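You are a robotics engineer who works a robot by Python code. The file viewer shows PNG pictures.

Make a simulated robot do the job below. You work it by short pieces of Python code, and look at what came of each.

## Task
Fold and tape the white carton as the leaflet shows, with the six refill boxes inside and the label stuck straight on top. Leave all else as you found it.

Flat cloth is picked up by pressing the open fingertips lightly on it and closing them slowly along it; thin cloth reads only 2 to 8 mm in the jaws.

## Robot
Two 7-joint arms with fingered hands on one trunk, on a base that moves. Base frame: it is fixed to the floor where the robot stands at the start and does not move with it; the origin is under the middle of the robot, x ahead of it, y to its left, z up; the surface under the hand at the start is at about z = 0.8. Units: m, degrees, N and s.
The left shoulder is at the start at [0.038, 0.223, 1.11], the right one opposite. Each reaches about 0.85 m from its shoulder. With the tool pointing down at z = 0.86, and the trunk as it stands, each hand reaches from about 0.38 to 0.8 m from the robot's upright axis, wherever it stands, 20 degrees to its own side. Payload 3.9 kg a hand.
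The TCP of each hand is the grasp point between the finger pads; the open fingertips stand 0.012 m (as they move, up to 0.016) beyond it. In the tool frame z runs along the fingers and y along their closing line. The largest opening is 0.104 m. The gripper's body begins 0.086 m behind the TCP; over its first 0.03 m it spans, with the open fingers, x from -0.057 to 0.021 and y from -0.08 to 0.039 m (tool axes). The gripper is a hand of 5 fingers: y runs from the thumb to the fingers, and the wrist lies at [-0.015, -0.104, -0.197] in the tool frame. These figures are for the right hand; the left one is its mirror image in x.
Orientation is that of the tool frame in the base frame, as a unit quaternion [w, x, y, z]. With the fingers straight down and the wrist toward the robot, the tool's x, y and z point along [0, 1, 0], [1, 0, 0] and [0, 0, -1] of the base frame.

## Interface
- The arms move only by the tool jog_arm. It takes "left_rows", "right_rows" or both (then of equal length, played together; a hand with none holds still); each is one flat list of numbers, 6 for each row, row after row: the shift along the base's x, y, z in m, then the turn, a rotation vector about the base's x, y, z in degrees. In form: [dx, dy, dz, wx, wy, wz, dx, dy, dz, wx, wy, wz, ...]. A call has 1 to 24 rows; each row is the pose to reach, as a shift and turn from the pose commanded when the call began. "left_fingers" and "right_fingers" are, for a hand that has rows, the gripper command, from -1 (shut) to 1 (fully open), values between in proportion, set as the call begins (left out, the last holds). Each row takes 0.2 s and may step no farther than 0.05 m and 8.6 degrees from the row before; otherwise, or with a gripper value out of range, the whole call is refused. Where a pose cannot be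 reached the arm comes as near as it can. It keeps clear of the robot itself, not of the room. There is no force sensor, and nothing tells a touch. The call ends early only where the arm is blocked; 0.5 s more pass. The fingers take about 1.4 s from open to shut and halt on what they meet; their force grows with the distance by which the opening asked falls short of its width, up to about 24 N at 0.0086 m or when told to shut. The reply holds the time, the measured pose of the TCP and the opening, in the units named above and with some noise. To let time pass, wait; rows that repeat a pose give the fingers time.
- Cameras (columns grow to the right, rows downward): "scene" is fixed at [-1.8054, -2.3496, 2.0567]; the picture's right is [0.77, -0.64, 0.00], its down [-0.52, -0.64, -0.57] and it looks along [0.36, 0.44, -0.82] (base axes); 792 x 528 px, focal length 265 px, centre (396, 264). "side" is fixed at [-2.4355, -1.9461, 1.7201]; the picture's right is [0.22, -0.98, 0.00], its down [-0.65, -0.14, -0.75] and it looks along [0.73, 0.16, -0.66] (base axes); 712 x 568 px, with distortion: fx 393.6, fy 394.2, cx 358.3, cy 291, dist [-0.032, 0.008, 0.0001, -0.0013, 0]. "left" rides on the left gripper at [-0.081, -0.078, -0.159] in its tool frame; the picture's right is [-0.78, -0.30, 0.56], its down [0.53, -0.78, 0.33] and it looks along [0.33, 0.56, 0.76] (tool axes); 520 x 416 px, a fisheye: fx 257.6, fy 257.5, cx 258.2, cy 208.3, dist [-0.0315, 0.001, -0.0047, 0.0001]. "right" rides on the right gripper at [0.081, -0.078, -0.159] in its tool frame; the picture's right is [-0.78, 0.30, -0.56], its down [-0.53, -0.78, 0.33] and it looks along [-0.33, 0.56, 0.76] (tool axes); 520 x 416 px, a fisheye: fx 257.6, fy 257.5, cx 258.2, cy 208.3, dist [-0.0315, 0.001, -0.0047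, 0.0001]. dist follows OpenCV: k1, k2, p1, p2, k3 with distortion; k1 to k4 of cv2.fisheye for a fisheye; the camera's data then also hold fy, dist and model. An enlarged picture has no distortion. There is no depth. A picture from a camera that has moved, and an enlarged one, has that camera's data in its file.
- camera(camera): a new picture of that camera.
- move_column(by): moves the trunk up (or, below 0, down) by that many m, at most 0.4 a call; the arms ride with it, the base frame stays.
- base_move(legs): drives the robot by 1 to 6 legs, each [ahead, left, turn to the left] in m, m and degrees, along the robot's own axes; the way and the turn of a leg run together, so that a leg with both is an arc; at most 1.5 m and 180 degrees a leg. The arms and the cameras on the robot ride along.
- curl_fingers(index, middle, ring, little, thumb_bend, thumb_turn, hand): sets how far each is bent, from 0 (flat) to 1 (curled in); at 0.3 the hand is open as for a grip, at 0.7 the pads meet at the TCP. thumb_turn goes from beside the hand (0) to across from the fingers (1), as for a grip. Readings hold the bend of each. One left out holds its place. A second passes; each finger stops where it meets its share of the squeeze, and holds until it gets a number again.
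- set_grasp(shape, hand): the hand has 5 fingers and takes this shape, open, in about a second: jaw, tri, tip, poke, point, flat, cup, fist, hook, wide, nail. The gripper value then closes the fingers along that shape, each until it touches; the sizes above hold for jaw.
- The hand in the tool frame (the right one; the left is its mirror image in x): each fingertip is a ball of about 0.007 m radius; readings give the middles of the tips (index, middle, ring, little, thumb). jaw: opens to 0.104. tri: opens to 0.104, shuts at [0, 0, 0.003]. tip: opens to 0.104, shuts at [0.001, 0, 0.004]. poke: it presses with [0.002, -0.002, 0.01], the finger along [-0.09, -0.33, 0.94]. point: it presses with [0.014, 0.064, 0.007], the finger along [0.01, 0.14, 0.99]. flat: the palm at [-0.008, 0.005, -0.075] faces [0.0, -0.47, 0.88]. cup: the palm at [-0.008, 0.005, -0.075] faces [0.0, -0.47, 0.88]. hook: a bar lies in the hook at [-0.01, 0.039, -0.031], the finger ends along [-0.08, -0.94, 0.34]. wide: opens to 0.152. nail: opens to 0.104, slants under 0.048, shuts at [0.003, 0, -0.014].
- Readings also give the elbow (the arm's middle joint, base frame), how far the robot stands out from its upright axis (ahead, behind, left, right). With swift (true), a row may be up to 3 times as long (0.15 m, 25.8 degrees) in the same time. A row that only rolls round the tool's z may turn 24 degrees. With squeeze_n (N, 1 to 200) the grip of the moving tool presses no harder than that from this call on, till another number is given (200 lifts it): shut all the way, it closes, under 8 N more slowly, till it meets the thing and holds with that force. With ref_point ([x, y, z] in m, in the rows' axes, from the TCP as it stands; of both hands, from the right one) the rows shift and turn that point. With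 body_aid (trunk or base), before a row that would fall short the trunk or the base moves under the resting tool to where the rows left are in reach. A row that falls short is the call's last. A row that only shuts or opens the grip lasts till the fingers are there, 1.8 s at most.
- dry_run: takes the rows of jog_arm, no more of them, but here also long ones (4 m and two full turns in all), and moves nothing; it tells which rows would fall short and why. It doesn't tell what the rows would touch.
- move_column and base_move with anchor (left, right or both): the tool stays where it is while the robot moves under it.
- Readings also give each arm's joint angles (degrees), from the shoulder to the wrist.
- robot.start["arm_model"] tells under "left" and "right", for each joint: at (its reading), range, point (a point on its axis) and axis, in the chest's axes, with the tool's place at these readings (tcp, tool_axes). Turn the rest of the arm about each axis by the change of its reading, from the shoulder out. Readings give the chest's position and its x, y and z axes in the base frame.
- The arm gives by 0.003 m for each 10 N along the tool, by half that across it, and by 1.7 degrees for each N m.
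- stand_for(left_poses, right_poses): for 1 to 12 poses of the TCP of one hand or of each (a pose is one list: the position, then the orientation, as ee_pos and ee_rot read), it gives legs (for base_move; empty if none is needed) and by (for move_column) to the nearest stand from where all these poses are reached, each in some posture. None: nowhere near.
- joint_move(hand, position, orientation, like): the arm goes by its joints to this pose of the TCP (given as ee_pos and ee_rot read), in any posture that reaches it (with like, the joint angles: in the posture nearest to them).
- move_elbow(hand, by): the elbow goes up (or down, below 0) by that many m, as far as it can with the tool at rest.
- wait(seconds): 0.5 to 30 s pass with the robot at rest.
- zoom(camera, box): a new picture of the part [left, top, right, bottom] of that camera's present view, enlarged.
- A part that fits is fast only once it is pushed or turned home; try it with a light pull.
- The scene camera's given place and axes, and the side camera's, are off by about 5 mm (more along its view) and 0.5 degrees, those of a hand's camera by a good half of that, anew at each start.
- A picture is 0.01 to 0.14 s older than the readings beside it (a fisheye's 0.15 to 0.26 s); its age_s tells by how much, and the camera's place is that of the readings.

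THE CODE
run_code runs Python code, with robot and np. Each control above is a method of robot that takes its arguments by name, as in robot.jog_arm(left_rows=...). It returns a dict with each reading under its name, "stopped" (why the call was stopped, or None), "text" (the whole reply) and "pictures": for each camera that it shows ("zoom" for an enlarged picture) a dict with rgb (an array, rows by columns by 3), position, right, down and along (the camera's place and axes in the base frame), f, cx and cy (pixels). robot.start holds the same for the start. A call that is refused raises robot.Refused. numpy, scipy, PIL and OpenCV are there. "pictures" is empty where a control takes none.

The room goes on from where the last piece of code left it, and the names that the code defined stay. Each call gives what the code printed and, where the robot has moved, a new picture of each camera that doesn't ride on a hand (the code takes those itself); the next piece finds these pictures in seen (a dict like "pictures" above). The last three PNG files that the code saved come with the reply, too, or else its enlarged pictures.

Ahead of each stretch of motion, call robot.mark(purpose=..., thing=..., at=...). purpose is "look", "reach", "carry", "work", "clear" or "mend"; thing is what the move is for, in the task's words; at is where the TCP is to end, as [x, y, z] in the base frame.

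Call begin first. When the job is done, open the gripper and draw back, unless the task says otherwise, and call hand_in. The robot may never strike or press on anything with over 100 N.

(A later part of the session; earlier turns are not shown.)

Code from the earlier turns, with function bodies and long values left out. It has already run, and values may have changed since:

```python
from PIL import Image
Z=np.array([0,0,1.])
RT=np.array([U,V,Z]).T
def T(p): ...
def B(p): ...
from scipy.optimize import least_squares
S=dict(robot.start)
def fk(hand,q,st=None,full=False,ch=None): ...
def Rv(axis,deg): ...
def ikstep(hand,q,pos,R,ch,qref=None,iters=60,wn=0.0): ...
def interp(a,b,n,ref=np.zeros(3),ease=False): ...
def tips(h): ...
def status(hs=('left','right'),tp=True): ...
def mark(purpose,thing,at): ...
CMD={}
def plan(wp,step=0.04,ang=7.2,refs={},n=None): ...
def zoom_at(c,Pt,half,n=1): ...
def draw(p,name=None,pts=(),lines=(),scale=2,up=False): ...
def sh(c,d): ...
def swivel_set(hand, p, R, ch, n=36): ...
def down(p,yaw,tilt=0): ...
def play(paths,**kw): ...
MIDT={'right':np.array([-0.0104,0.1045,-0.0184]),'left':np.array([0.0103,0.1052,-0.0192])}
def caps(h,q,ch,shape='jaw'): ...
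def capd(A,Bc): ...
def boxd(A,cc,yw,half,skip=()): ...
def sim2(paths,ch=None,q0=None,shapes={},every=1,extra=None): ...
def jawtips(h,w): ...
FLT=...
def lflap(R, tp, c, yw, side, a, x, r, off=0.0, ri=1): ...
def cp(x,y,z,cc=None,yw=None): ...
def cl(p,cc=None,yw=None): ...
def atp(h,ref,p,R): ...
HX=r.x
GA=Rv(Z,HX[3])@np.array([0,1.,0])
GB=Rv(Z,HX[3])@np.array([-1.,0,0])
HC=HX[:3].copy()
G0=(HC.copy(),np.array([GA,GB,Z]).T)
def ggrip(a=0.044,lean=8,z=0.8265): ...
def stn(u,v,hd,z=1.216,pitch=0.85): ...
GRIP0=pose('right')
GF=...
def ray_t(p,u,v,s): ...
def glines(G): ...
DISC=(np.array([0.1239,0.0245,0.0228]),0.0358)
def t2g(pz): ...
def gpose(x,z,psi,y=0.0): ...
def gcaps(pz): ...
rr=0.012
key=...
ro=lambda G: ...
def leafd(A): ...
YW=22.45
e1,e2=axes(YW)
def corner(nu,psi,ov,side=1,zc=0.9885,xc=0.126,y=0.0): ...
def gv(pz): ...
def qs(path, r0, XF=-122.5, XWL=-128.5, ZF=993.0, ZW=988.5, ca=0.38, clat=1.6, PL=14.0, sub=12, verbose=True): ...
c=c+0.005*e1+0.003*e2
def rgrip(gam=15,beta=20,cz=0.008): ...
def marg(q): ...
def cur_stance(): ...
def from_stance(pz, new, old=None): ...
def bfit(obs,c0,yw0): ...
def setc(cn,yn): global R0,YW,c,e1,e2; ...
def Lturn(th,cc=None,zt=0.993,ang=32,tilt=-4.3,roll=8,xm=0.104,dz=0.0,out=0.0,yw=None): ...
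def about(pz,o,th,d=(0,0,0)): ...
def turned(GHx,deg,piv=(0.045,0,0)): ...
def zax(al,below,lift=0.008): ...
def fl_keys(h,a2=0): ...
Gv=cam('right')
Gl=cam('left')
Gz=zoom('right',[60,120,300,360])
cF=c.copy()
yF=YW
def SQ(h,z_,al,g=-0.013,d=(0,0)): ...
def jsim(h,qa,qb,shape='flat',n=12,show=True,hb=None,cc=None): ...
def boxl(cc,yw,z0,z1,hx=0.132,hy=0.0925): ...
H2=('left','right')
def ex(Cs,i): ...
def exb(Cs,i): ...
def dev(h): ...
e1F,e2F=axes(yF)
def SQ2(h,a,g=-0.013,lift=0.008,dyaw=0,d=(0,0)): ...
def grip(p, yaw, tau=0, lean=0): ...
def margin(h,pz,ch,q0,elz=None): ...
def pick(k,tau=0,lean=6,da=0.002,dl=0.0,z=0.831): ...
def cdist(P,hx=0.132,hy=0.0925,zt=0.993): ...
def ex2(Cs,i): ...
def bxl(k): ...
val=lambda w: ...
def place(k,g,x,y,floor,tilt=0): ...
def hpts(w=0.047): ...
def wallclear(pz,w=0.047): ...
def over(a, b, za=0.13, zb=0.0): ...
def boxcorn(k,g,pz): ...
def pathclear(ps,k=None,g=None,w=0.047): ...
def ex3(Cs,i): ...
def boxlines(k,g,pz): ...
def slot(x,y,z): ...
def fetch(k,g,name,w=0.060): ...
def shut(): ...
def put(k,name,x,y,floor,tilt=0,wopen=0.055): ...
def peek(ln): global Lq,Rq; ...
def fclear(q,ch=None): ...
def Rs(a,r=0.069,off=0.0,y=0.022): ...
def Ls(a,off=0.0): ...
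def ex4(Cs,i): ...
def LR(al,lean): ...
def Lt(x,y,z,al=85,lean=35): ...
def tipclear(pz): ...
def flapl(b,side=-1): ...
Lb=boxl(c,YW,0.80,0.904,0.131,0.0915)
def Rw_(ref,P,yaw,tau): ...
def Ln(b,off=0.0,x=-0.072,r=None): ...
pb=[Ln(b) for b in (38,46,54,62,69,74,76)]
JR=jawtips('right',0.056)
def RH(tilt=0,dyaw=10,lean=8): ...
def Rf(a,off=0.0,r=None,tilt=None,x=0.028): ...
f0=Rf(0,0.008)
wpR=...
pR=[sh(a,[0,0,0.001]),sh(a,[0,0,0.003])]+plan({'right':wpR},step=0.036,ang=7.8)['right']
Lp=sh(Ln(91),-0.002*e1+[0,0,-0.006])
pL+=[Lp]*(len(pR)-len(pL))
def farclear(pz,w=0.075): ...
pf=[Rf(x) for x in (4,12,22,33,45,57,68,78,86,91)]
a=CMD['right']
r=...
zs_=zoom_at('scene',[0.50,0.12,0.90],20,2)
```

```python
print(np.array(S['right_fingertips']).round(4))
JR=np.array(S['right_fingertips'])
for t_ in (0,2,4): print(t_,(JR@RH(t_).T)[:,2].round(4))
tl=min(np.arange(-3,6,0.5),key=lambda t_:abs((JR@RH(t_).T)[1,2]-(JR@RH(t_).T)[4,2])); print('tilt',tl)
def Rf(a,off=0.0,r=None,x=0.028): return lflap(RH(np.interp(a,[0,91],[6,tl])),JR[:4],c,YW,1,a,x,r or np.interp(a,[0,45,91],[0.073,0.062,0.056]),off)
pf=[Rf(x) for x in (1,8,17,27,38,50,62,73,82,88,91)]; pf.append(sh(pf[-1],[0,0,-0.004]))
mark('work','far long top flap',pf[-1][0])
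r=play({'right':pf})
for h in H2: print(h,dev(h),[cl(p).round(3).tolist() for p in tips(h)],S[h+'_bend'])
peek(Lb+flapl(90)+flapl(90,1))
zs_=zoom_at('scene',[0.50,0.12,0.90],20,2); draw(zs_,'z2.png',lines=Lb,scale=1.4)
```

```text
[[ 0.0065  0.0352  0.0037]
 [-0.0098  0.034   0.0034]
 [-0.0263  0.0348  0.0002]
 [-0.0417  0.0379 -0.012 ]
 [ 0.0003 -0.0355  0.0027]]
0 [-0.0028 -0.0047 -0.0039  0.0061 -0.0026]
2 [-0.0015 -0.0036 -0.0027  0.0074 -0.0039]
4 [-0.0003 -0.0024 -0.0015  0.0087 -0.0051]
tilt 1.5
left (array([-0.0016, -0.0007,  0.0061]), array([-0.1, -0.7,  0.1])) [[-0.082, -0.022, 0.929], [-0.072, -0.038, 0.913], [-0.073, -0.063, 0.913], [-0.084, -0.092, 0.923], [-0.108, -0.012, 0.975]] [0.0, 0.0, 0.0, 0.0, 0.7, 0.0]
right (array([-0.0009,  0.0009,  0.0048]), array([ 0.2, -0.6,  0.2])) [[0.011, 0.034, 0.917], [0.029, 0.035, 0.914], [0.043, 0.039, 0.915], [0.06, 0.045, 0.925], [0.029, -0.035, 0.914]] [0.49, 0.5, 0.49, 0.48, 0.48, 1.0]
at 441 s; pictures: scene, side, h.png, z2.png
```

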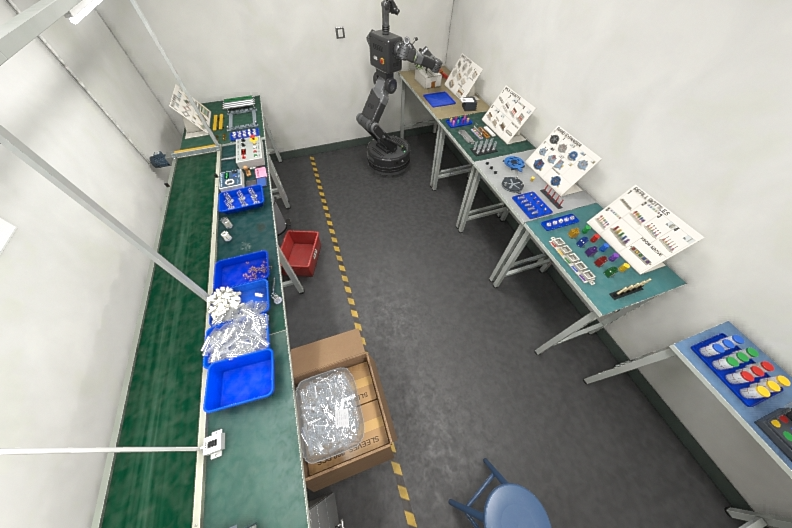

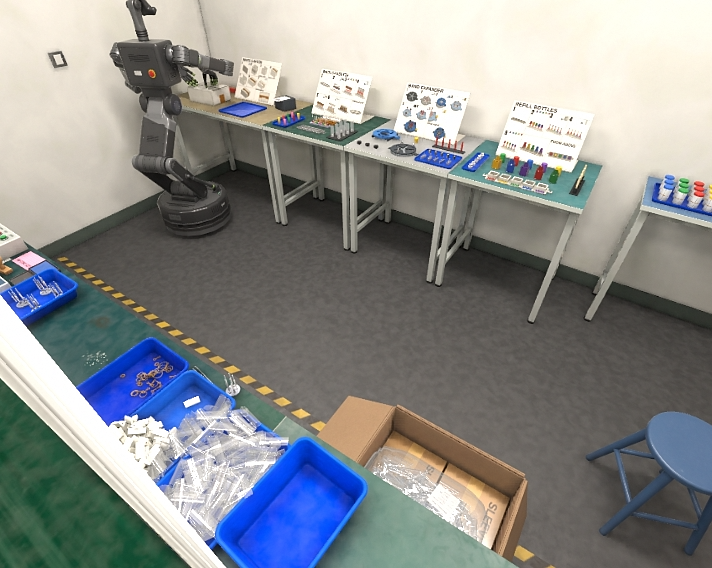

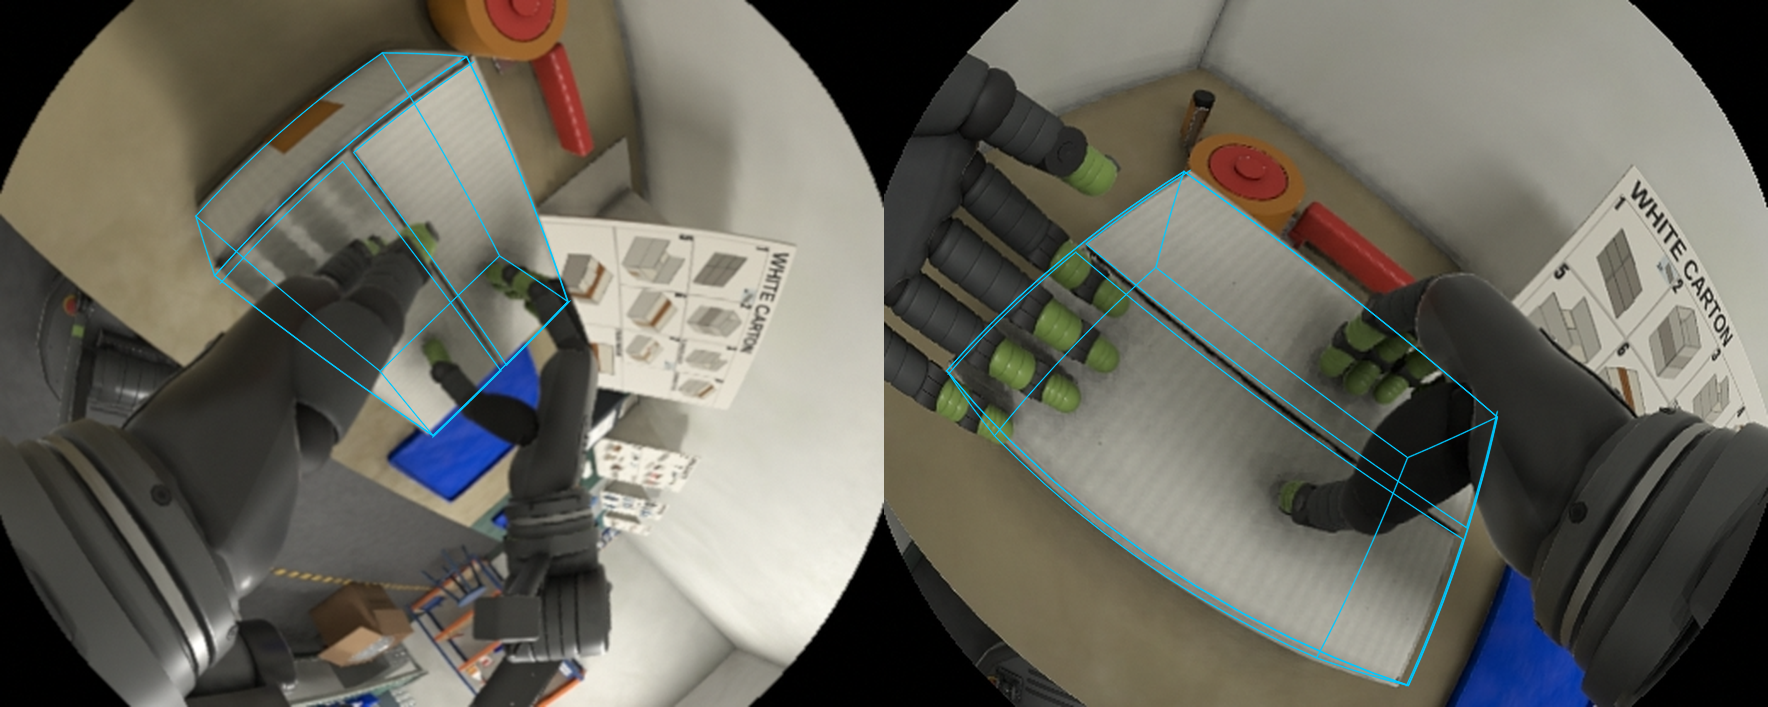

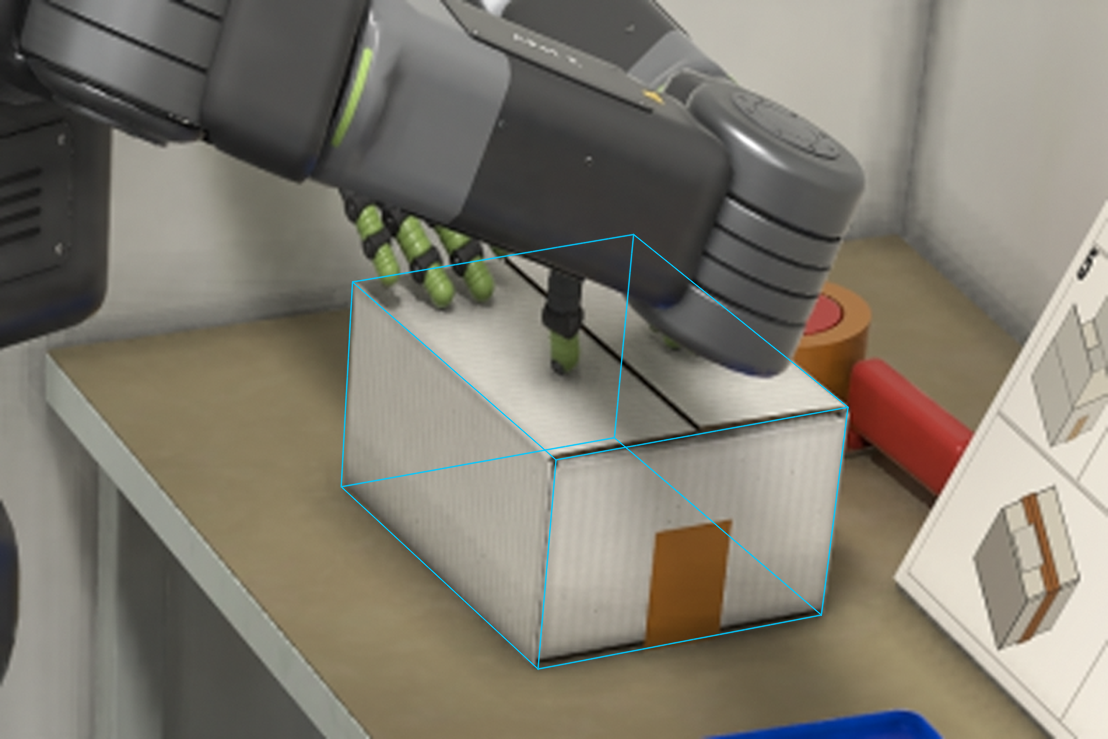

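```python
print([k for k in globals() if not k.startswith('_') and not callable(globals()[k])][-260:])
print('key',key if np.size(key)<200 else '')
print('G0',G0[0].round(4),G0[1].round(3).tolist(),'HC',HC,'HX',HX,'GA',GA,'GB',GB,'rr',rr,'DISC',DISC)
print('GRIP0',GRIP0, 'qs',qs if np.size(qs)<100 else len(qs))
Gs_=(G0[0]+np.array([-0.03,0,0]),G0[1])
Image.fromarray(np.hstack([draw(Gv,lines=glines(Gs_),scale=1.6),draw(Gl,lines=glines(Gs_),scale=1.6)])).save('h.png')
draw(Gz,'z.png',lines=glines(Gs_),scale=1.8)
```

```text
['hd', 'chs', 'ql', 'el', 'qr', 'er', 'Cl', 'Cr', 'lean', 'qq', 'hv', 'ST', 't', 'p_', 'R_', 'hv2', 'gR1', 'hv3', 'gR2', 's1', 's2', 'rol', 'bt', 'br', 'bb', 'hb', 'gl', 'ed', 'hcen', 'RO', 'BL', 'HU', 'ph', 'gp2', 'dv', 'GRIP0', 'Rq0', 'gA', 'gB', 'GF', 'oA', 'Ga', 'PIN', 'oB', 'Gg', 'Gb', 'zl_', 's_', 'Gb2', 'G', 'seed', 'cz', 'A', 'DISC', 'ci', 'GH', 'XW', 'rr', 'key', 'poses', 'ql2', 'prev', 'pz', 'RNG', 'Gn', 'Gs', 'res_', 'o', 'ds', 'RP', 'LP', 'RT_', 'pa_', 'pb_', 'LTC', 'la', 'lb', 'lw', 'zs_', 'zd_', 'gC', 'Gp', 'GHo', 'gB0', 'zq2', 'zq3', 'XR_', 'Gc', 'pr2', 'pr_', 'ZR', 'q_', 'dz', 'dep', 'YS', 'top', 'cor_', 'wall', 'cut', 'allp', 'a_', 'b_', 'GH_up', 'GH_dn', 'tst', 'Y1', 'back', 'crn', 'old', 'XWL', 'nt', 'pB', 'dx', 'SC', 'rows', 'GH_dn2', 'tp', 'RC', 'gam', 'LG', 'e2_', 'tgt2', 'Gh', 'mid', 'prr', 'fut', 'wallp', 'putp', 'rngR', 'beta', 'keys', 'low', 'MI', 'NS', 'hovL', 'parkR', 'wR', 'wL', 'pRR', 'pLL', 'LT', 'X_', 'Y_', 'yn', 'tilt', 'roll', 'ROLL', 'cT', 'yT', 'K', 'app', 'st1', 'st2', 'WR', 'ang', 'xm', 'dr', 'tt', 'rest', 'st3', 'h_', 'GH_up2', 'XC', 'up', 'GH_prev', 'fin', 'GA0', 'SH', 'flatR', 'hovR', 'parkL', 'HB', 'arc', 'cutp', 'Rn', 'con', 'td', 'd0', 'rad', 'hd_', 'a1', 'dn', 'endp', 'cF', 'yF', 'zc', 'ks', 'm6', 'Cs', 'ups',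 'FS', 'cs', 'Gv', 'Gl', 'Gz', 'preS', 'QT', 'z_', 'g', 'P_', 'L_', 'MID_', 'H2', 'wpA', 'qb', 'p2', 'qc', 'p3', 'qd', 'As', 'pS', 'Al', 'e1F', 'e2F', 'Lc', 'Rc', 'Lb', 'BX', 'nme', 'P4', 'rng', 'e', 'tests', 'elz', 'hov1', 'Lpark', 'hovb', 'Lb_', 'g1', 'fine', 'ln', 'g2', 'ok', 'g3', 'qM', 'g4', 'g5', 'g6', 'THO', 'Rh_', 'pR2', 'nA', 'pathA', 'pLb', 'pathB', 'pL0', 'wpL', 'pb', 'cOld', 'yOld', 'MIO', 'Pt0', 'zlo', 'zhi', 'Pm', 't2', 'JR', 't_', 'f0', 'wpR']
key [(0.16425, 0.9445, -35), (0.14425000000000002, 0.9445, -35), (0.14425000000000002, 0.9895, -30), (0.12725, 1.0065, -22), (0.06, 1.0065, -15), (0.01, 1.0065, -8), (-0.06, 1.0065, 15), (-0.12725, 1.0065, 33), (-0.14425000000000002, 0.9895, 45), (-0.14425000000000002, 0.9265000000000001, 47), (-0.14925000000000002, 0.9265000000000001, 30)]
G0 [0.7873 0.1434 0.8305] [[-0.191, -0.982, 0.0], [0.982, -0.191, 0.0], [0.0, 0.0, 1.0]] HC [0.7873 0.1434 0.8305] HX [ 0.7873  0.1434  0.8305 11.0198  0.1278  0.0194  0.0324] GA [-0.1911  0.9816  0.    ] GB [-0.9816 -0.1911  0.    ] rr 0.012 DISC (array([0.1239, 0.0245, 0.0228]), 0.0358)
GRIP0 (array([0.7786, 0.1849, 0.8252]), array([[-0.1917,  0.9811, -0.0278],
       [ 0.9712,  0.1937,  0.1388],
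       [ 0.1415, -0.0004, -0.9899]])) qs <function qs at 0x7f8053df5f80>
at 441 s; pictures: h.png, z.png
```

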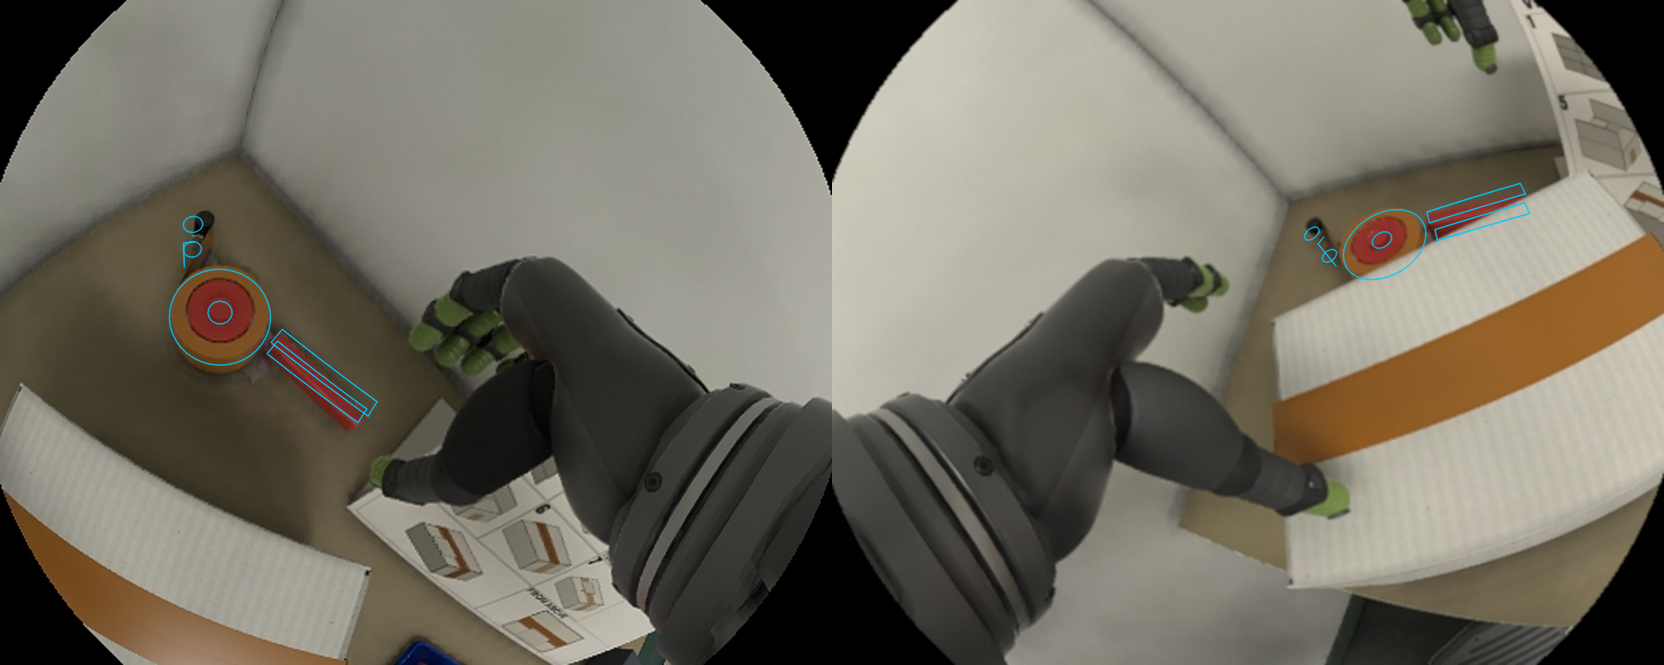

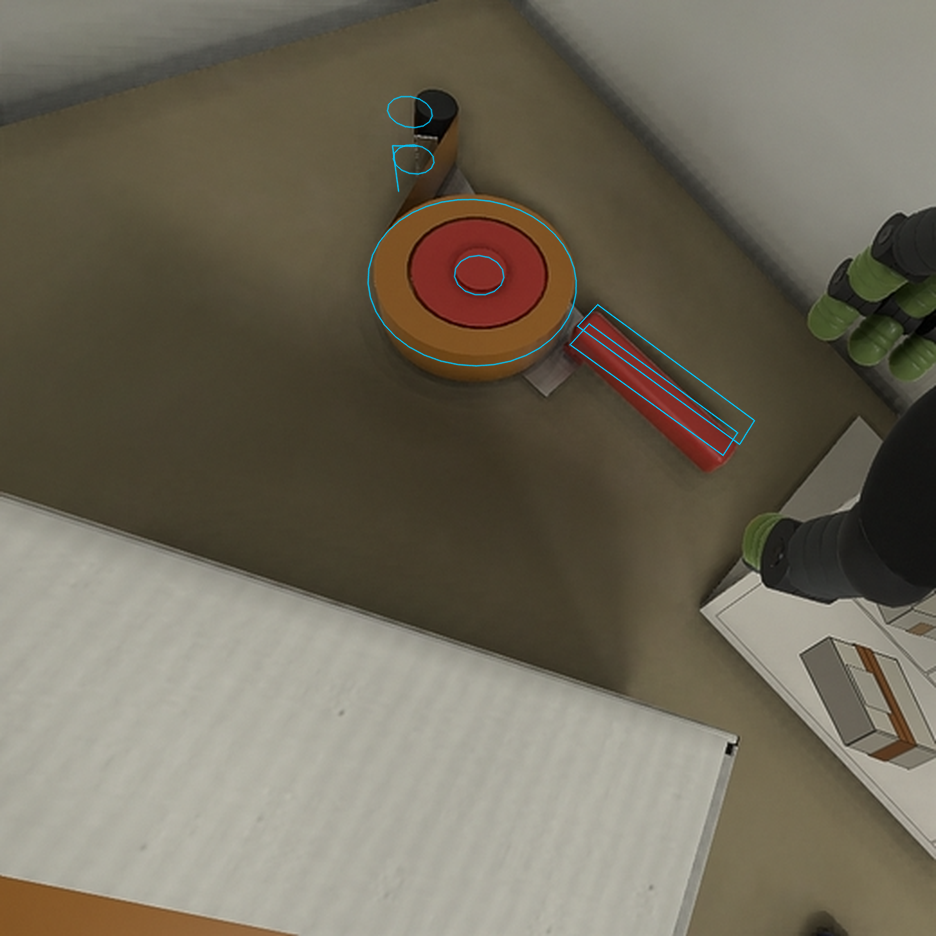

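```python
def gplanar(obs,G):
    rs=[(ray_t(*o[:4]),np.array(GF[o[4]])) for o in obs]
    un=lambda x:(G[0]+[x[0],x[1],0],Rv(Z,x[2])@G[1] if abs(x[2])>1e-9 else G[1])
    def res(x):
        p,Rg=un(x); return np.concatenate([np.cross(d,p+Rg@f-o)*1000 for (o,d),f in rs])
    r=least_squares(res,[0,0,0.1],x_scale=[.01,.01,2]); print('res',np.linalg.norm(r.fun.reshape(-1,3),axis=1).round(1),'shift',r.x.round(4)); return un(r.x)
G1=gplanar([(Gz,437,106,1.8,'rol'),(Gz,481,270,1.8,'hub'),(Gz,547,396,1.8,'pc'),(Gl,1315-832,224,1.6,'rol'),(Gl,1383-832,238,1.6,'hub')],G0)
draw(Gz,'z.png',lines=glines(G1),scale=1.8)
def moved(pz,Ga,Gb): 
    Rr=Gb[1]@Ga[1].T; return Gb[0]+Rr@(pz[0]-Ga[0]),Rr@pz[1]
print('ggrip',ggrip()[0],'GRIP0 vs',GRIP0[0])
gg=moved(ggrip(),G0,G1); print('grasp',gg[0].round(4))
for nme in ('up','crn','top','wall','cutp','arc','fin'):
    v=globals()[nme]
    try:
        if isinstance(v,tuple): v=[v]
        print(nme,len(v))
        for pz in v[:30]:
            G=t2g(pz); a_=G[1][:,0]; print('   ',cl(ro(G),cF,yF).round(4),round(np.degrees(np.arctan2(a_@e1F,-a_[2])),1))
    except Exception as e: print(nme,'ERR',type(v),str(v)[:200])
```

```text
res [0.4 0.8 1.2 1.2 2.9] shift [-0.0397 -0.0032 -6.2733]
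ggrip [0.7788 0.1866 0.8265] GRIP0 vs [0.7786 0.1849 0.8252]
grasp [0.7439 0.184  0.8265]
up 6
    [ 0.1314 -0.0162  0.9431] -57.6
    [ 0.1315 -0.014   0.9532] -57.5
    [ 0.1315 -0.0118  0.9642] -56.9
    [ 0.1315 -0.0098  0.9751] -56.4
    [ 0.1316 -0.0088  0.9841] -55.9
    [ 0.1316 -0.0078  0.991 ] -55.4
crn 9
    [ 0.1313 -0.0068  0.9926] -49.4
    [ 0.1302 -0.0067  0.9949] -42.4
    [ 0.1285 -0.0067  0.997 ] -35.4
    [ 0.1262 -0.0065  0.9986] -27.9
    [ 0.1234 -0.0064  0.9996] -20.4
    [ 0.1208 -0.0063  0.9995] -12.9
    [ 0.1186 -0.0062  0.999 ] -6.4
    [ 0.1099 -0.0057  0.9985] -1.4
    [ 0.1039 -0.0054  0.9984] -0.4
top 8
    [ 0.0392 -0.0156  1.0022] 14.1
    [ 0.0192 -0.015   1.0027] 16.1
    [-0.0059 -0.0142  1.0035] 19.6
    [-0.031  -0.0135  1.0043] 23.1
    [-0.0562 -0.0127  1.0052] 27.1
    [-0.0765 -0.0121  1.006 ] 30.6
    [-0.0907 -0.0117  1.0066] 33.6
    [-0.0989 -0.0114  1.0071] 35.6
wall 5
    [-0.1204 -0.0108  0.9858] 55.1
    [-0.1204 -0.0108  0.9718] 55.1
    [-0.1203 -0.0108  0.9577] 54.6
    [-0.1202 -0.0108  0.9456] 54.1
    [-0.1201 -0.0108  0.9374] 53.1
cutp 7
    [ 0.086  -0.0013  1.0035] -14.4
    [ 0.0859 -0.0012  1.0031] -23.6
    [ 0.0859 -0.0012  1.0027] -31.1
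    [ 0.0857 -0.0012  1.0024] -38.6
    [ 0.0856 -0.0012  1.0022] -45.1
    [ 0.0855 -0.0012  1.002 ] -50.1
    [ 0.0854 -0.0012  1.0019] -53.6
arc 9
    [-0.1424  0.371   0.8247] -48.9
    [-0.1335  0.3664  0.8129] -48.9
    [-0.1246  0.3618  0.799 ] -48.9
    [-0.1167  0.3578  0.7842] -48.9
    [-0.11    0.3544  0.7688] -48.9
    [-0.1045  0.3516  0.7527] -48.9
    [-0.1002  0.3493  0.7362] -48.9
    [-0.0974  0.3479  0.7211] -48.9
    [-0.0965  0.3474  0.7143] -48.9
fin 6
    [ 0.115  -0.005   1.0043] -7.5
    [ 0.1111 -0.0048  1.0075] -8.5
    [ 0.1051 -0.0045  1.0077] -9.5
    [ 0.0982 -0.0041  1.006 ] -10.5
    [ 0.0912 -0.0038  1.0045] -10.5
    [ 0.0862 -0.0035  1.0045] -10.5
at 441 s; pictures: z.png
```

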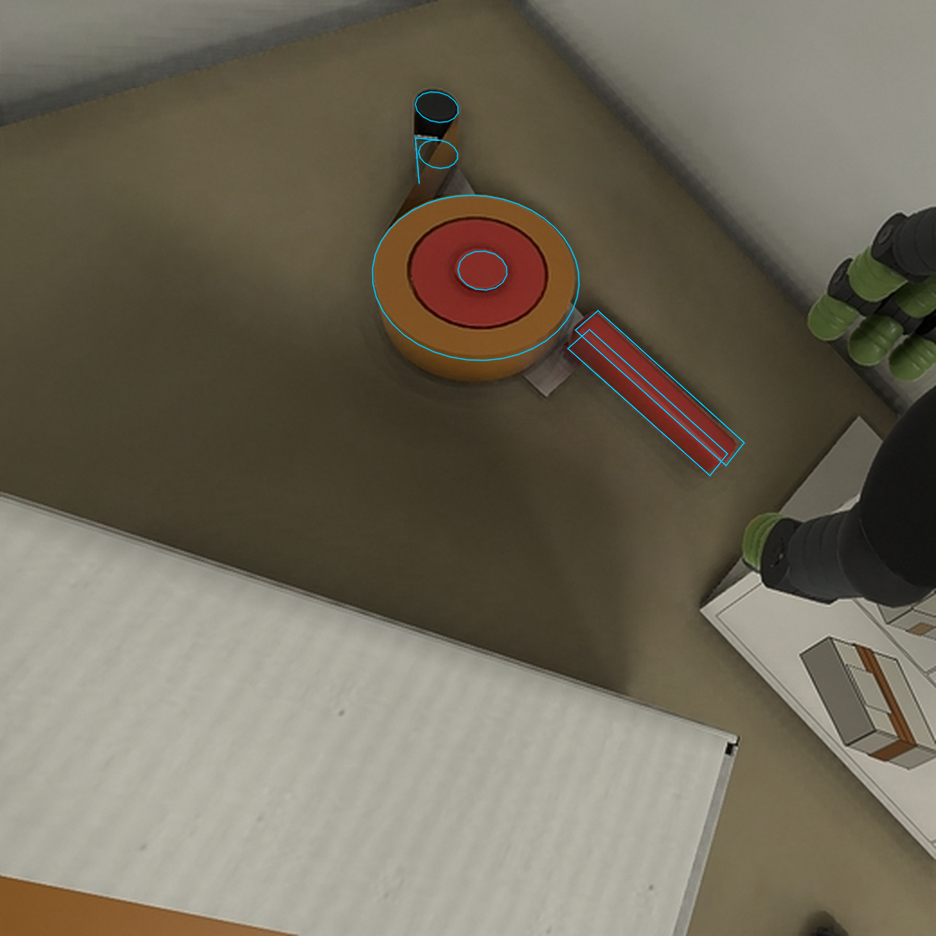

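```python
cNow,yNow=c.copy(),YW
cT_=np.array([0.483,0.117,0.854]); yT_=23.0
setc(cT_,yT_)
ZTOP=0.907; ZC=ZTOP-0.006
def Lhold(x=-0.085,dz=0.0,al=68,lean=28): return atp('left',MIDT['left'],cp(x,0.0125,0.913+dz),LR(al,lean))
S2=(0.037,-0.036,37); ch2=stn(*S2)
seq=[('hover',sh(gg,[0,0,0.105])),('grasp',gg),('lift',sh(gg,[-0.02,-0.02,0.2])),('mid',gpose(0.16,0.95,-35,0.06)),('pre',gpose(0.175,0.857,-50)),('wall',gpose(0.138,0.857,-50)),('wtop',gpose(0.138,0.90,-50)),('crn',corner(45,-28,0.004,1,ZC)),('top',gpose(0.11,0.915,-6)),('x0',gpose(0.02,0.915,-6)),('x-4',gpose(-0.035,0.915,-6)),('x-12',gpose(-0.125,0.915,-10)),('end',gpose(-0.146,0.903,-15))]
ql,e=ikstep('left',S['left_joint angles'],B(Lhold()[0]),RT@Lhold()[1],ch2,iters=150); print('L',ql.round(),e,T(fk('left',ql,full=True,ch=ch2)[2][3]).round(3))
CL_=caps('left',ql,ch2,'flat')
qr=np.array([70,30,-70,60,40,-70,80.]); prev=None
for lab,pz in seq:
    for p_ in ([pz] if prev is None else interp(prev,pz,6)): qr,e=ikstep('right',qr,B(p_[0]),RT@p_[1],ch2,iters=100)
    prev=pz; CR_=caps('right',qr,ch2); Cg=gcaps(pz) if lab not in('hover','grasp','lift') else {}
    G=t2g(pz); hub=G[0]+G[1]@(np.array(GF['hub'])*[1,1,0])
    print(lab,np.round(qr).astype(int),'e%.3f'%e,'el',T(fk('right',qr,full=True,ch=ch2)[2][3]).round(2),'tcp',pz[0].round(3),capd({**CR_,**Cg},CL_),'leaf %.3f'%leafd({**CR_,**Cg}),'box',boxd(CR_,np.array([c[0],c[1],0.854]),YW,np.array([0.132,0.0925,0.054])),'rollz %.3f'%(hub[2]-0.055))
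setc(cNow,yNow)
```

```text
L [ 36.  14. -34. 100.  67. -73. 123.] 1.934650737799679e-05 [0.03  0.324 0.964]
hover [ 74  25 -71  53  41 -65  68] e0.000 el [ 0.49 -0.13  1.13] tcp [0.744 0.184 0.932] (np.float64(0.206), 'fore', 'palm') leaf 0.101 box (0.131, 'thumb') rollz 0.824
grasp [ 67  19 -73  40  38 -52  68] e0.000 el [ 0.47 -0.1   1.09] tcp [0.744 0.184 0.826] (np.float64(0.15), 'fore', 'fing') leaf 0.094 box (0.074, 'wrist') rollz 0.719
lift [ 80  32 -69  68  45 -78  68] e0.000 el [ 0.5  -0.16  1.17] tcp [0.724 0.164 1.026] (np.float64(0.225), 'thumb', 'fing') leaf 0.110 box (0.156, 'thumb') rollz 0.919
mid [ 107  101 -112  101  164  -35 -112] e0.000 el [ 0.34 -0.49  1.2 ] tcp [ 0.657 -0.12   1.092] (np.float64(0.218), 'roller', 'fing') leaf 0.073 box (0.237, 'thumb') rollz 0.945
pre [ 152  131 -147   88  148  -60 -114] e0.001 el [ 0.27 -0.46  1.03] tcp [ 0.621 -0.187  0.962] (np.float64(0.239), 'roller', 'fing') leaf 0.052 box (0.197, 'fing') rollz 0.822
wall [ 156  137 -147   95  138  -57 -108] e0.000 el [ 0.25 -0.44  1.  ] tcp [ 0.606 -0.153  0.962] (np.float64(0.203), 'roller', 'fing') leaf 0.064 box (0.164, 'fing') rollz 0.822
wtop [ 153  134 -143  100  139  -55 -102] e0.000 el [ 0.26 -0.45  1.01] tcp [ 0.606 -0.153  1.005] (np.float64(0.194), 'roller', 'fing') leaf 0.086 box (0.189, 'fing') rollz 0.865
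crn [ 137  116 -131  120  119  -37  -79] e0.000 el [ 0.3  -0.5   1.11] tcp [ 0.585 -0.105  1.068] (np.float64(0.19), 'roller', 'fing') leaf 0.119 box (0.193, 'thumb') rollz 0.919
top [ 128   91 -120  134   75  -40  -27] e0.000 el [ 0.39 -0.46  1.22] tcp [ 0.549 -0.019  1.101] (np.float64(0.164), 'roller', 'fing') leaf 0.157 box (0.188, 'thumb') rollz 0.957
x0 [ 123   71 -119  135   53  -40    6] e0.000 el [ 0.45 -0.38  1.27] tcp [0.514 0.063 1.101] (np.float64(0.075), 'roller', 'fing') leaf 0.188 box (0.181, 'thumb') rollz 0.957
x-4 [ 119   59 -115  134   46  -45   20] e0.000 el [ 0.48 -0.32  1.3 ] tcp [0.493 0.114 1.101] (np.float64(0.021), 'roller', 'fing') leaf 0.213 box (0.181, 'thumb') rollz 0.957
x-12 [ 112   45 -110  129   37  -49   34] e0.000 el [ 0.5  -0.24  1.3 ] tcp [0.463 0.185 1.098] (np.float64(-0.052), 'neck', 'fing') leaf 0.263 box (0.175, 'thumb') rollz 0.952
end [ 105   47 -108  129   27  -48   40] e0.000 el [ 0.5  -0.25  1.27] tcp [0.46 0.19 1.08] (np.float64(-0.049), 'neck', 'fing') leaf 0.264 box (0.154, 'thumb') rollz 0.933
at 441 s; pictures: none, as the robot has not moved
```

```python
setc(cT_,yT_)
for lab,pz in seq[3:]:
    if lab in('wtop','x-4'): continue
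    w=pz[0]+pz[1]@np.array([-0.015,-0.104,-0.197]); print(lab,'wrist',w.round(3))
    res=swivel_set('right',pz[0],pz[1],ch2,n=30)
    for qq,el,w_,m in res[::6]:
        if el[1]<-0.1 and m>5: print('    ',np.round(qq).astype(int),el.round(2),round(m))
setc(cNow,yNow)
```

```text
mid wrist [ 0.594 -0.319  1.171]
     [  28   25   49  102   78 -101  -73] [ 0.39 -0.24  0.96] 14
     [ 17  34  42 102  89 -87 -71] [ 0.37 -0.31  0.97] 28
     [  6  44  37 102 100 -73 -73] [ 0.35 -0.37  0.99] 42
     [ -1  51  35 102 108 -64 -75] [ 0.35 -0.41  1.02] 42
     [-13  61  34 102 121 -52 -81] [ 0.34 -0.45  1.07] 42
     [-27  69  38 102 134 -44 -89] [ 0.34 -0.48  1.11] 30
     [-42  74  46 102 146 -39 -98] [ 0.34 -0.49  1.15] 18
     [ -58   77   57  102  156  -37 -106] [ 0.34 -0.49  1.18] 8
pre wrist [ 0.563 -0.4    0.996]
     [  9  19  62  88  96 -99 -90] [ 0.3  -0.27  0.92] 16
     [ -2  26  52  88 108 -86 -93] [ 0.28 -0.33  0.93] 29
     [-12  34  44  88 121 -75 -98] [ 0.26 -0.39  0.95] 40
     [ -18   39   39   88  131  -68 -103] [ 0.26 -0.42  0.98] 33
     [ -27   48   33   88  146  -61 -113] [ 0.27 -0.46  1.02] 18
     [-51  70  26  88  10  55  36] [ 0.31 -0.5   1.14] 15
wall wrist [ 0.548 -0.366  0.996]
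     [ 10  13  61  95  93 -98 -88] [ 0.29 -0.24  0.91] 17
     [ -1  20  51  95 104 -85 -90] [ 0.26 -0.31  0.91] 30
     [-11  29  43  95 116 -72 -95] [ 0.25 -0.37  0.94] 43
     [ -17   35   38   95  125  -65 -100] [ 0.25 -0.4   0.96] 39
     [ -25   44   32   95  140  -56 -109] [ 0.26 -0.45  1.  ] 24
     [ -33   53   28   95  156  -50 -121] [ 0.27 -0.47  1.05] 8
     [-43  64  24  95  -1  48  43] [ 0.29 -0.49  1.1 ] 23
     [ -61   76   27   95 -156  -51 -157] [ 0.33 -0.49  1.17] 5
crn wrist [ 0.518 -0.294  1.164]
     [ 14  22  47 120  81 -97 -69] [ 0.33 -0.27  0.93] 18
     [  2  33  43 120  88 -81 -67] [ 0.31 -0.34  0.95] 24
     [-10  43  41 120  96 -66 -68] [ 0.3  -0.41  0.99] 24
     [-19  50  41 120 102 -56 -70] [ 0.3  -0.45  1.02] 24
     [-33  59  45 120 112 -44 -75] [ 0.3  -0.48  1.08] 24
     [-48  66  52 120 123 -35 -82] [ 0.3  -0.5   1.13] 18
top wrist [ 0.463 -0.166  1.246]
     [  26   29   19  134   60 -102  -53] [ 0.39 -0.26  0.97] 10
     [ 20  44  14 134  66 -87 -45] [ 0.4  -0.33  1.  ] 10
     [ 15  59  10 134  70 -72 -39] [ 0.4  -0.4   1.06] 10
     [ 11  69   8 134  73 -61 -35] [ 0.4  -0.43  1.11] 10
     [  3  84   8 134  75 -46 -30] [ 0.39 -0.45  1.18] 10
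     [-13  88  22 134  75 -41 -28] [ 0.39 -0.46  1.21] 10
     [-31  89  39 134  75 -40 -28] [ 0.39 -0.46  1.21] 10
     [-48  89  56 134  75 -40 -27] [ 0.39 -0.46  1.22] 10
x0 wrist [ 0.428 -0.083  1.246]
     [  33   17    3  135   43 -105  -48] [ 0.39 -0.18  0.96] 9
     [ 33  32  -5 135  49 -94 -37] [ 0.42 -0.25  0.99] 9
     [ 36  46 -14 135  54 -81 -27] [ 0.44 -0.3   1.04] 9
     [ 40  55 -22 135  56 -73 -21] [ 0.45 -0.33  1.08] 9
     [ 51  64 -37 135  57 -64 -14] [ 0.46 -0.36  1.13] 9
     [ 65  70 -54 135  57 -57  -9] [ 0.46 -0.37  1.17] 9
     [ 90  73 -83 135  56 -49  -3] [ 0.46 -0.38  1.22] 9
     [ 121   71 -117  135   53  -41    5] [ 0.45 -0.38  1.27] 9
     [ 140   66 -139  135   49  -34   15] [ 0.44 -0.38  1.32] 8
x-12 wrist [0.38  0.03  1.235]
     [ 40  15 -25 129  28 -93 -30] [ 0.4  -0.14  0.98] 15
     [ 48  27 -35 129  34 -85 -17] [ 0.45 -0.18  1.03] 15
     [ 54  34 -44 129  36 -80  -9] [ 0.47 -0.2   1.06] 15
     [ 75  45 -68 129  40 -67   8] [ 0.5  -0.24  1.16] 15
     [ 89  47 -83 129  40 -60  17] [ 0.51 -0.24  1.21] 15
     [102  47 -99 129  39 -53  27] [ 0.5  -0.25  1.26] 15
     [ 116   44 -114  129   36  -47   37] [ 0.49 -0.24  1.31] 15
     [ 127   39 -128  129   31  -41   50] [ 0.47 -0.23  1.36] 15
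     [ 136   32 -139  129   23  -36   66] [ 0.45 -0.21  1.41] 8
end wrist [0.383 0.024 1.208]
     [  33   11  -21  129 -154   87  146] [ 0.36 -0.14  0.95] 10
     [  39   24  -31  129 -150   80  160] [ 0.42 -0.18  0.99] 12
     [ 49  35 -43 129  33 -73  -7] [ 0.46 -0.22  1.04] 15
     [  83   48  -83  129 -148   56 -158] [ 0.5  -0.25  1.19] 14
     [  96   48  -98  129 -151   51 -148] [ 0.51 -0.25  1.24] 13
     [ 110   46 -113  129 -155   46 -136] [ 0.5  -0.24  1.29] 9
at 441 s; pictures: none, as the robot has not moved
```

```python
def bestq(h,pz,ch,zmax=1.15,zmin=0.0,qn=None):
    res=[r_ for r_ in swivel_set(h,pz[0],pz[1],ch,n=26) if zmin<r_[1][2]<zmax and (r_[1][1]<0.42) and (r_[0][5]<20)]
    if not res: return None
    return max(res,key=lambda r_:r_[3])
def report(st):
    ch2=stn(*st); print('== stance',st)
    o=bestq('left',Lhold(),ch2); ql=o[0]; print('L',ql.round(),o[1].round(2),round(o[3])); CL_=caps('left',ql,ch2,'flat')
    seq=[('hover',sh(gg,[0,0,0.105])),('grasp',gg),('pre',gpose(0.175,0.857,-50)),('wall',gpose(0.138,0.857,-50)),('crn',corner(45,-28,0.004,1,ZC)),('top',gpose(0.11,0.915,-6)),('x-4',gpose(-0.03,0.915,-6)),('end',gpose(-0.146,0.903,-15))]
    for lab,pz in seq:
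        o=bestq('right',pz,ch2,zmin=1.04 if lab in('hover','grasp') else 0)
        if o is None: print(lab,None); continue
        CR_=caps('right',o[0],ch2); Cg=gcaps(pz) if lab not in('hover','grasp') else {}; G=t2g(pz); hub=G[0]+G[1]@(np.array(GF['hub'])*[1,1,0])
        print(lab,np.round(o[0]).astype(int),round(o[3]),'el',o[1].round(2),capd({**CR_,**Cg},CL_),'leaf %.3f'%leafd({**CR_,**Cg}),boxd(CR_,np.array([c[0],c[1],0.854]),YW,np.array([0.132,0.0925,0.054])),'hub',hub.round(3) if lab in('pre','wall') else '')
    for th in (0,45,90,135,180,205):
        s=min(th/60,1); cc=c+(cT_-c)*s
        pz=Lturn(th,cc,ZTOP,ang=60,tilt=-8,roll=5,xm=0.092,dz=-0.0035,yw=YW)
        res=[r_ for r_ in swivel_set('left',pz[0],pz[1],ch2,n=26) if r_[1][1]<0.43 and r_[1][2]>0.95 and r_[0][5]<20]
        o=max(res,key=lambda r_:r_[3]) if res else None
        print('turn',th,None if o is None else (np.round(o[0]).astype(int).tolist(),o[1].round(2).tolist(),round(o[3])))
report(S2); report((0.05,-0.01,30))
```

```text
== stance (0.037, -0.036, 37)
L [ 73.  16. -78.  61. 124. -60.  85.] [0.11 0.39 1.12] 39
hover [ 76  26 -76  53  44 -64  69] 49 el [ 0.49 -0.13  1.14] (np.float64(0.143), 'cam', 'cam') leaf 0.101 (0.086, 'thumb') hub 
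grasp [ 59  15 -47  40  20 -56  59] 38 el [ 0.45 -0.09  1.06] (np.float64(0.101), 'fore', 'fing') leaf 0.094 (0.044, 'wrist') hub 
pre [-15   8  61 113 103 -72 -87] 31 el [ 0.16 -0.3   0.9 ] (np.float64(0.239), 'roller', 'fing') leaf 0.096 (0.196, 'fing') hub [ 0.546 -0.167  0.877]
wall [-13   5  57 117  98 -69 -86] 27 el [ 0.15 -0.28  0.9 ] (np.float64(0.203), 'roller', 'fing') leaf 0.099 (0.164, 'fing') hub [ 0.543 -0.13   0.877]
crn [-31  44  47 139  72 -47 -39] 5 el [ 0.24 -0.46  1.02] (np.float64(0.19), 'roller', 'fing') leaf 0.148 (0.193, 'thumb') hub 
top [ 32  75 -18 141  50 -68  -1] 3 el [ 0.42 -0.42  1.15] (np.float64(0.164), 'roller', 'fing') leaf 0.159 (0.188, 'thumb') hub 
x-4 [ 71  50 -61 129  37 -81  11] 15 el [ 0.5  -0.27  1.15] (np.float64(0.026), 'roller', 'fing') leaf 0.187 (0.181, 'thumb') hub 
end [ 75  40 -73 119  24 -72  24] 25 el [ 0.5  -0.21  1.15] (np.float64(-0.049), 'neck', 'fing') leaf 0.225 (0.154, 'thumb') hub 
turn 0 None
turn 45 ([78, -20, -89, 37, 107, -76, -88], [0.23, 0.22, 1.15], 3)
turn 90 ([77, -12, -88, 52, 88, -58, -34], [0.21, 0.26, 1.14], 11)
turn 135 ([78, -9, -92, 60, 63, -59, 25], [0.2, 0.28, 1.15], 14)
turn 180 ([78, -9, -92, 63, 49, -79, 72], [0.2, 0.28, 1.14], 14)
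turn 205 ([77, -10, -91, 63, 49, -92, 94], [0.21, 0.27, 1.14], 13)
== stance (0.05, -0.01, 30)
L [ 56.  22. -52.  78.  99. -67. 101.] [0.12 0.41 1.05] 45
hover [ 77  20 -79  53  46 -63  68] 43 el [ 0.48 -0.12  1.14] (np.float64(0.143), 'cam', 'cam') leaf 0.101 (0.086, 'thumb') hub 
grasp [ 71  14 -86  39  46 -49  70] 37 el [ 0.46 -0.1   1.11] (np.float64(0.101), 'fore', 'fing') leaf 0.094 (0.044, 'wrist') hub 
pre [-13  12  55 111 103 -73 -88] 33 el [ 0.16 -0.3   0.9 ] (np.float64(0.239), 'roller', 'fing') leaf 0.096 (0.196, 'fing') hub [ 0.546 -0.167  0.877]
wall [-10   7  52 115  97 -72 -86] 29 el [ 0.16 -0.27  0.9 ] (np.float64(0.203), 'roller', 'fing') leaf 0.099 (0.164, 'fing') hub [ 0.543 -0.13   0.877]
crn [-27  49  40 137  75 -45 -41] 7 el [ 0.23 -0.46  1.03] (np.float64(0.19), 'roller', 'fing') leaf 0.148 (0.193, 'thumb') hub 
top [ 44  72 -30 140  52 -67  -4] 4 el [ 0.4  -0.42  1.15] (np.float64(0.164), 'roller', 'fing') leaf 0.159 (0.188, 'thumb') hub 
x-4 [ 73  45 -63 129  38 -79   9] 15 el [ 0.49 -0.27  1.15] (np.float64(0.026), 'roller', 'fing') leaf 0.187 (0.181, 'thumb') hub 
end [ 76  35 -75 120  25 -71  23] 24 el [ 0.49 -0.21  1.15] (np.float64(-0.049), 'neck', 'fing') leaf 0.225 (0.154, 'thumb') hub 
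turn 0 ([78, -19, -89, 34, 106, -95, -125], [0.27, 0.23, 1.15], 4)
turn 45 ([77, -8, -88, 55, 102, -71, -74], [0.25, 0.29, 1.14], 15)
turn 90 ([79, -3, -92, 66, 84, -55, -20], [0.24, 0.32, 1.15], 20)
turn 135 ([77, 0, -90, 72, 56, -64, 36], [0.24, 0.33, 1.14], 23)
turn 180 ([76, -1, -89, 75, 46, -87, 80], [0.24, 0.32, 1.13], 22)
turn 205 ([81, -3, -97, 74, 56, -94, 106], [0.25, 0.32, 1.16], 20)
at 441 s; pictures: none, as the robot has not moved
```

```python
dth=yT_-YW; d=(cT_-c)[:2]; Pv=c[:2]+d/2+np.array([-d[1],d[0]])/(2*np.tan(np.radians(dth/2))); print(Pv,dth)
aL,aR=CMD['left'],sh(CMD['right'],[0,0,0.001])
ss=np.array([0.04,0.15,0.31,0.49,0.67,0.83,0.94,1.0])
pa={'left':[about(sh(aL,[0,0,-0.001*min(1,s*4)]),Pv,dth*s+1.8*min(1,s*4)) for s in ss],'right':[about(aR,Pv,dth*s+0.3*min(1,s*4)) for s in ss]}
q=sim2(pa,shapes={'left':'flat'},every=7,extra=ex4)
mark('mend','white carton',pa['right'][-1][0])
r=play(pa)
setc(cT_,yT_); Lb=boxl(c,YW,0.80,0.904,0.131,0.0915)
for h in H2: print(h,dev(h),[cl(p).round(3).tolist() for p in tips(h)],S[h+'_bend'])
peek(Lb+flapl(90)+flapl(90,1))
zs_=zoom_at('scene',[0.49,0.12,0.88],20,4); draw(zs_,'z2.png',lines=Lb,scale=1.4)
zd_=zoom_at('side',[0.49,0.12,0.88],32,3); draw(zd_,'z.png',lines=Lb,scale=1.5)
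```

```text
[ 0.5339 -0.0081] 19.015430061608892
0 l [ 36  25 -23  93  83 -80 107] e0.000 el[0.08 0.36 0.98] r [ 67  26 -79  98  33 -77  81] e0.000 el[ 0.41 -0.27  1.1 ]  | 0.076 fing-thumb Lmaxv 0.433
7 l [ 18  28 -21 124  59 -70 137] e0.000 el[-0.    0.35  0.94] r [ 67  32 -80 105  39 -66  66] e0.000 el[ 0.41 -0.3   1.1 ]  | 0.076 fing-thumb Lmaxv 0.419
left (array([-0.    ,  0.0006,  0.0003]), array([-0.2, -0.2,  0.1])) [[-0.083, -0.028, 0.923], [-0.073, -0.045, 0.904], [-0.072, -0.069, 0.906], [-0.082, -0.098, 0.917], [-0.109, -0.018, 0.968]] [0.0, 0.0, 0.0, 0.0, 0.7, 0.0]
right (array([ 0.0015, -0.0011,  0.005 ]), array([ 0.2, -0.6, -0.1])) [[0.014, 0.036, 0.917], [0.031, 0.039, 0.915], [0.046, 0.04, 0.917], [0.062, 0.046, 0.927], [0.032, -0.034, 0.915]] [0.48, 0.48, 0.49, 0.48, 0.49, 1.0]
at 443 s; pictures: scene, side, h.png, z2.png, z.png
```

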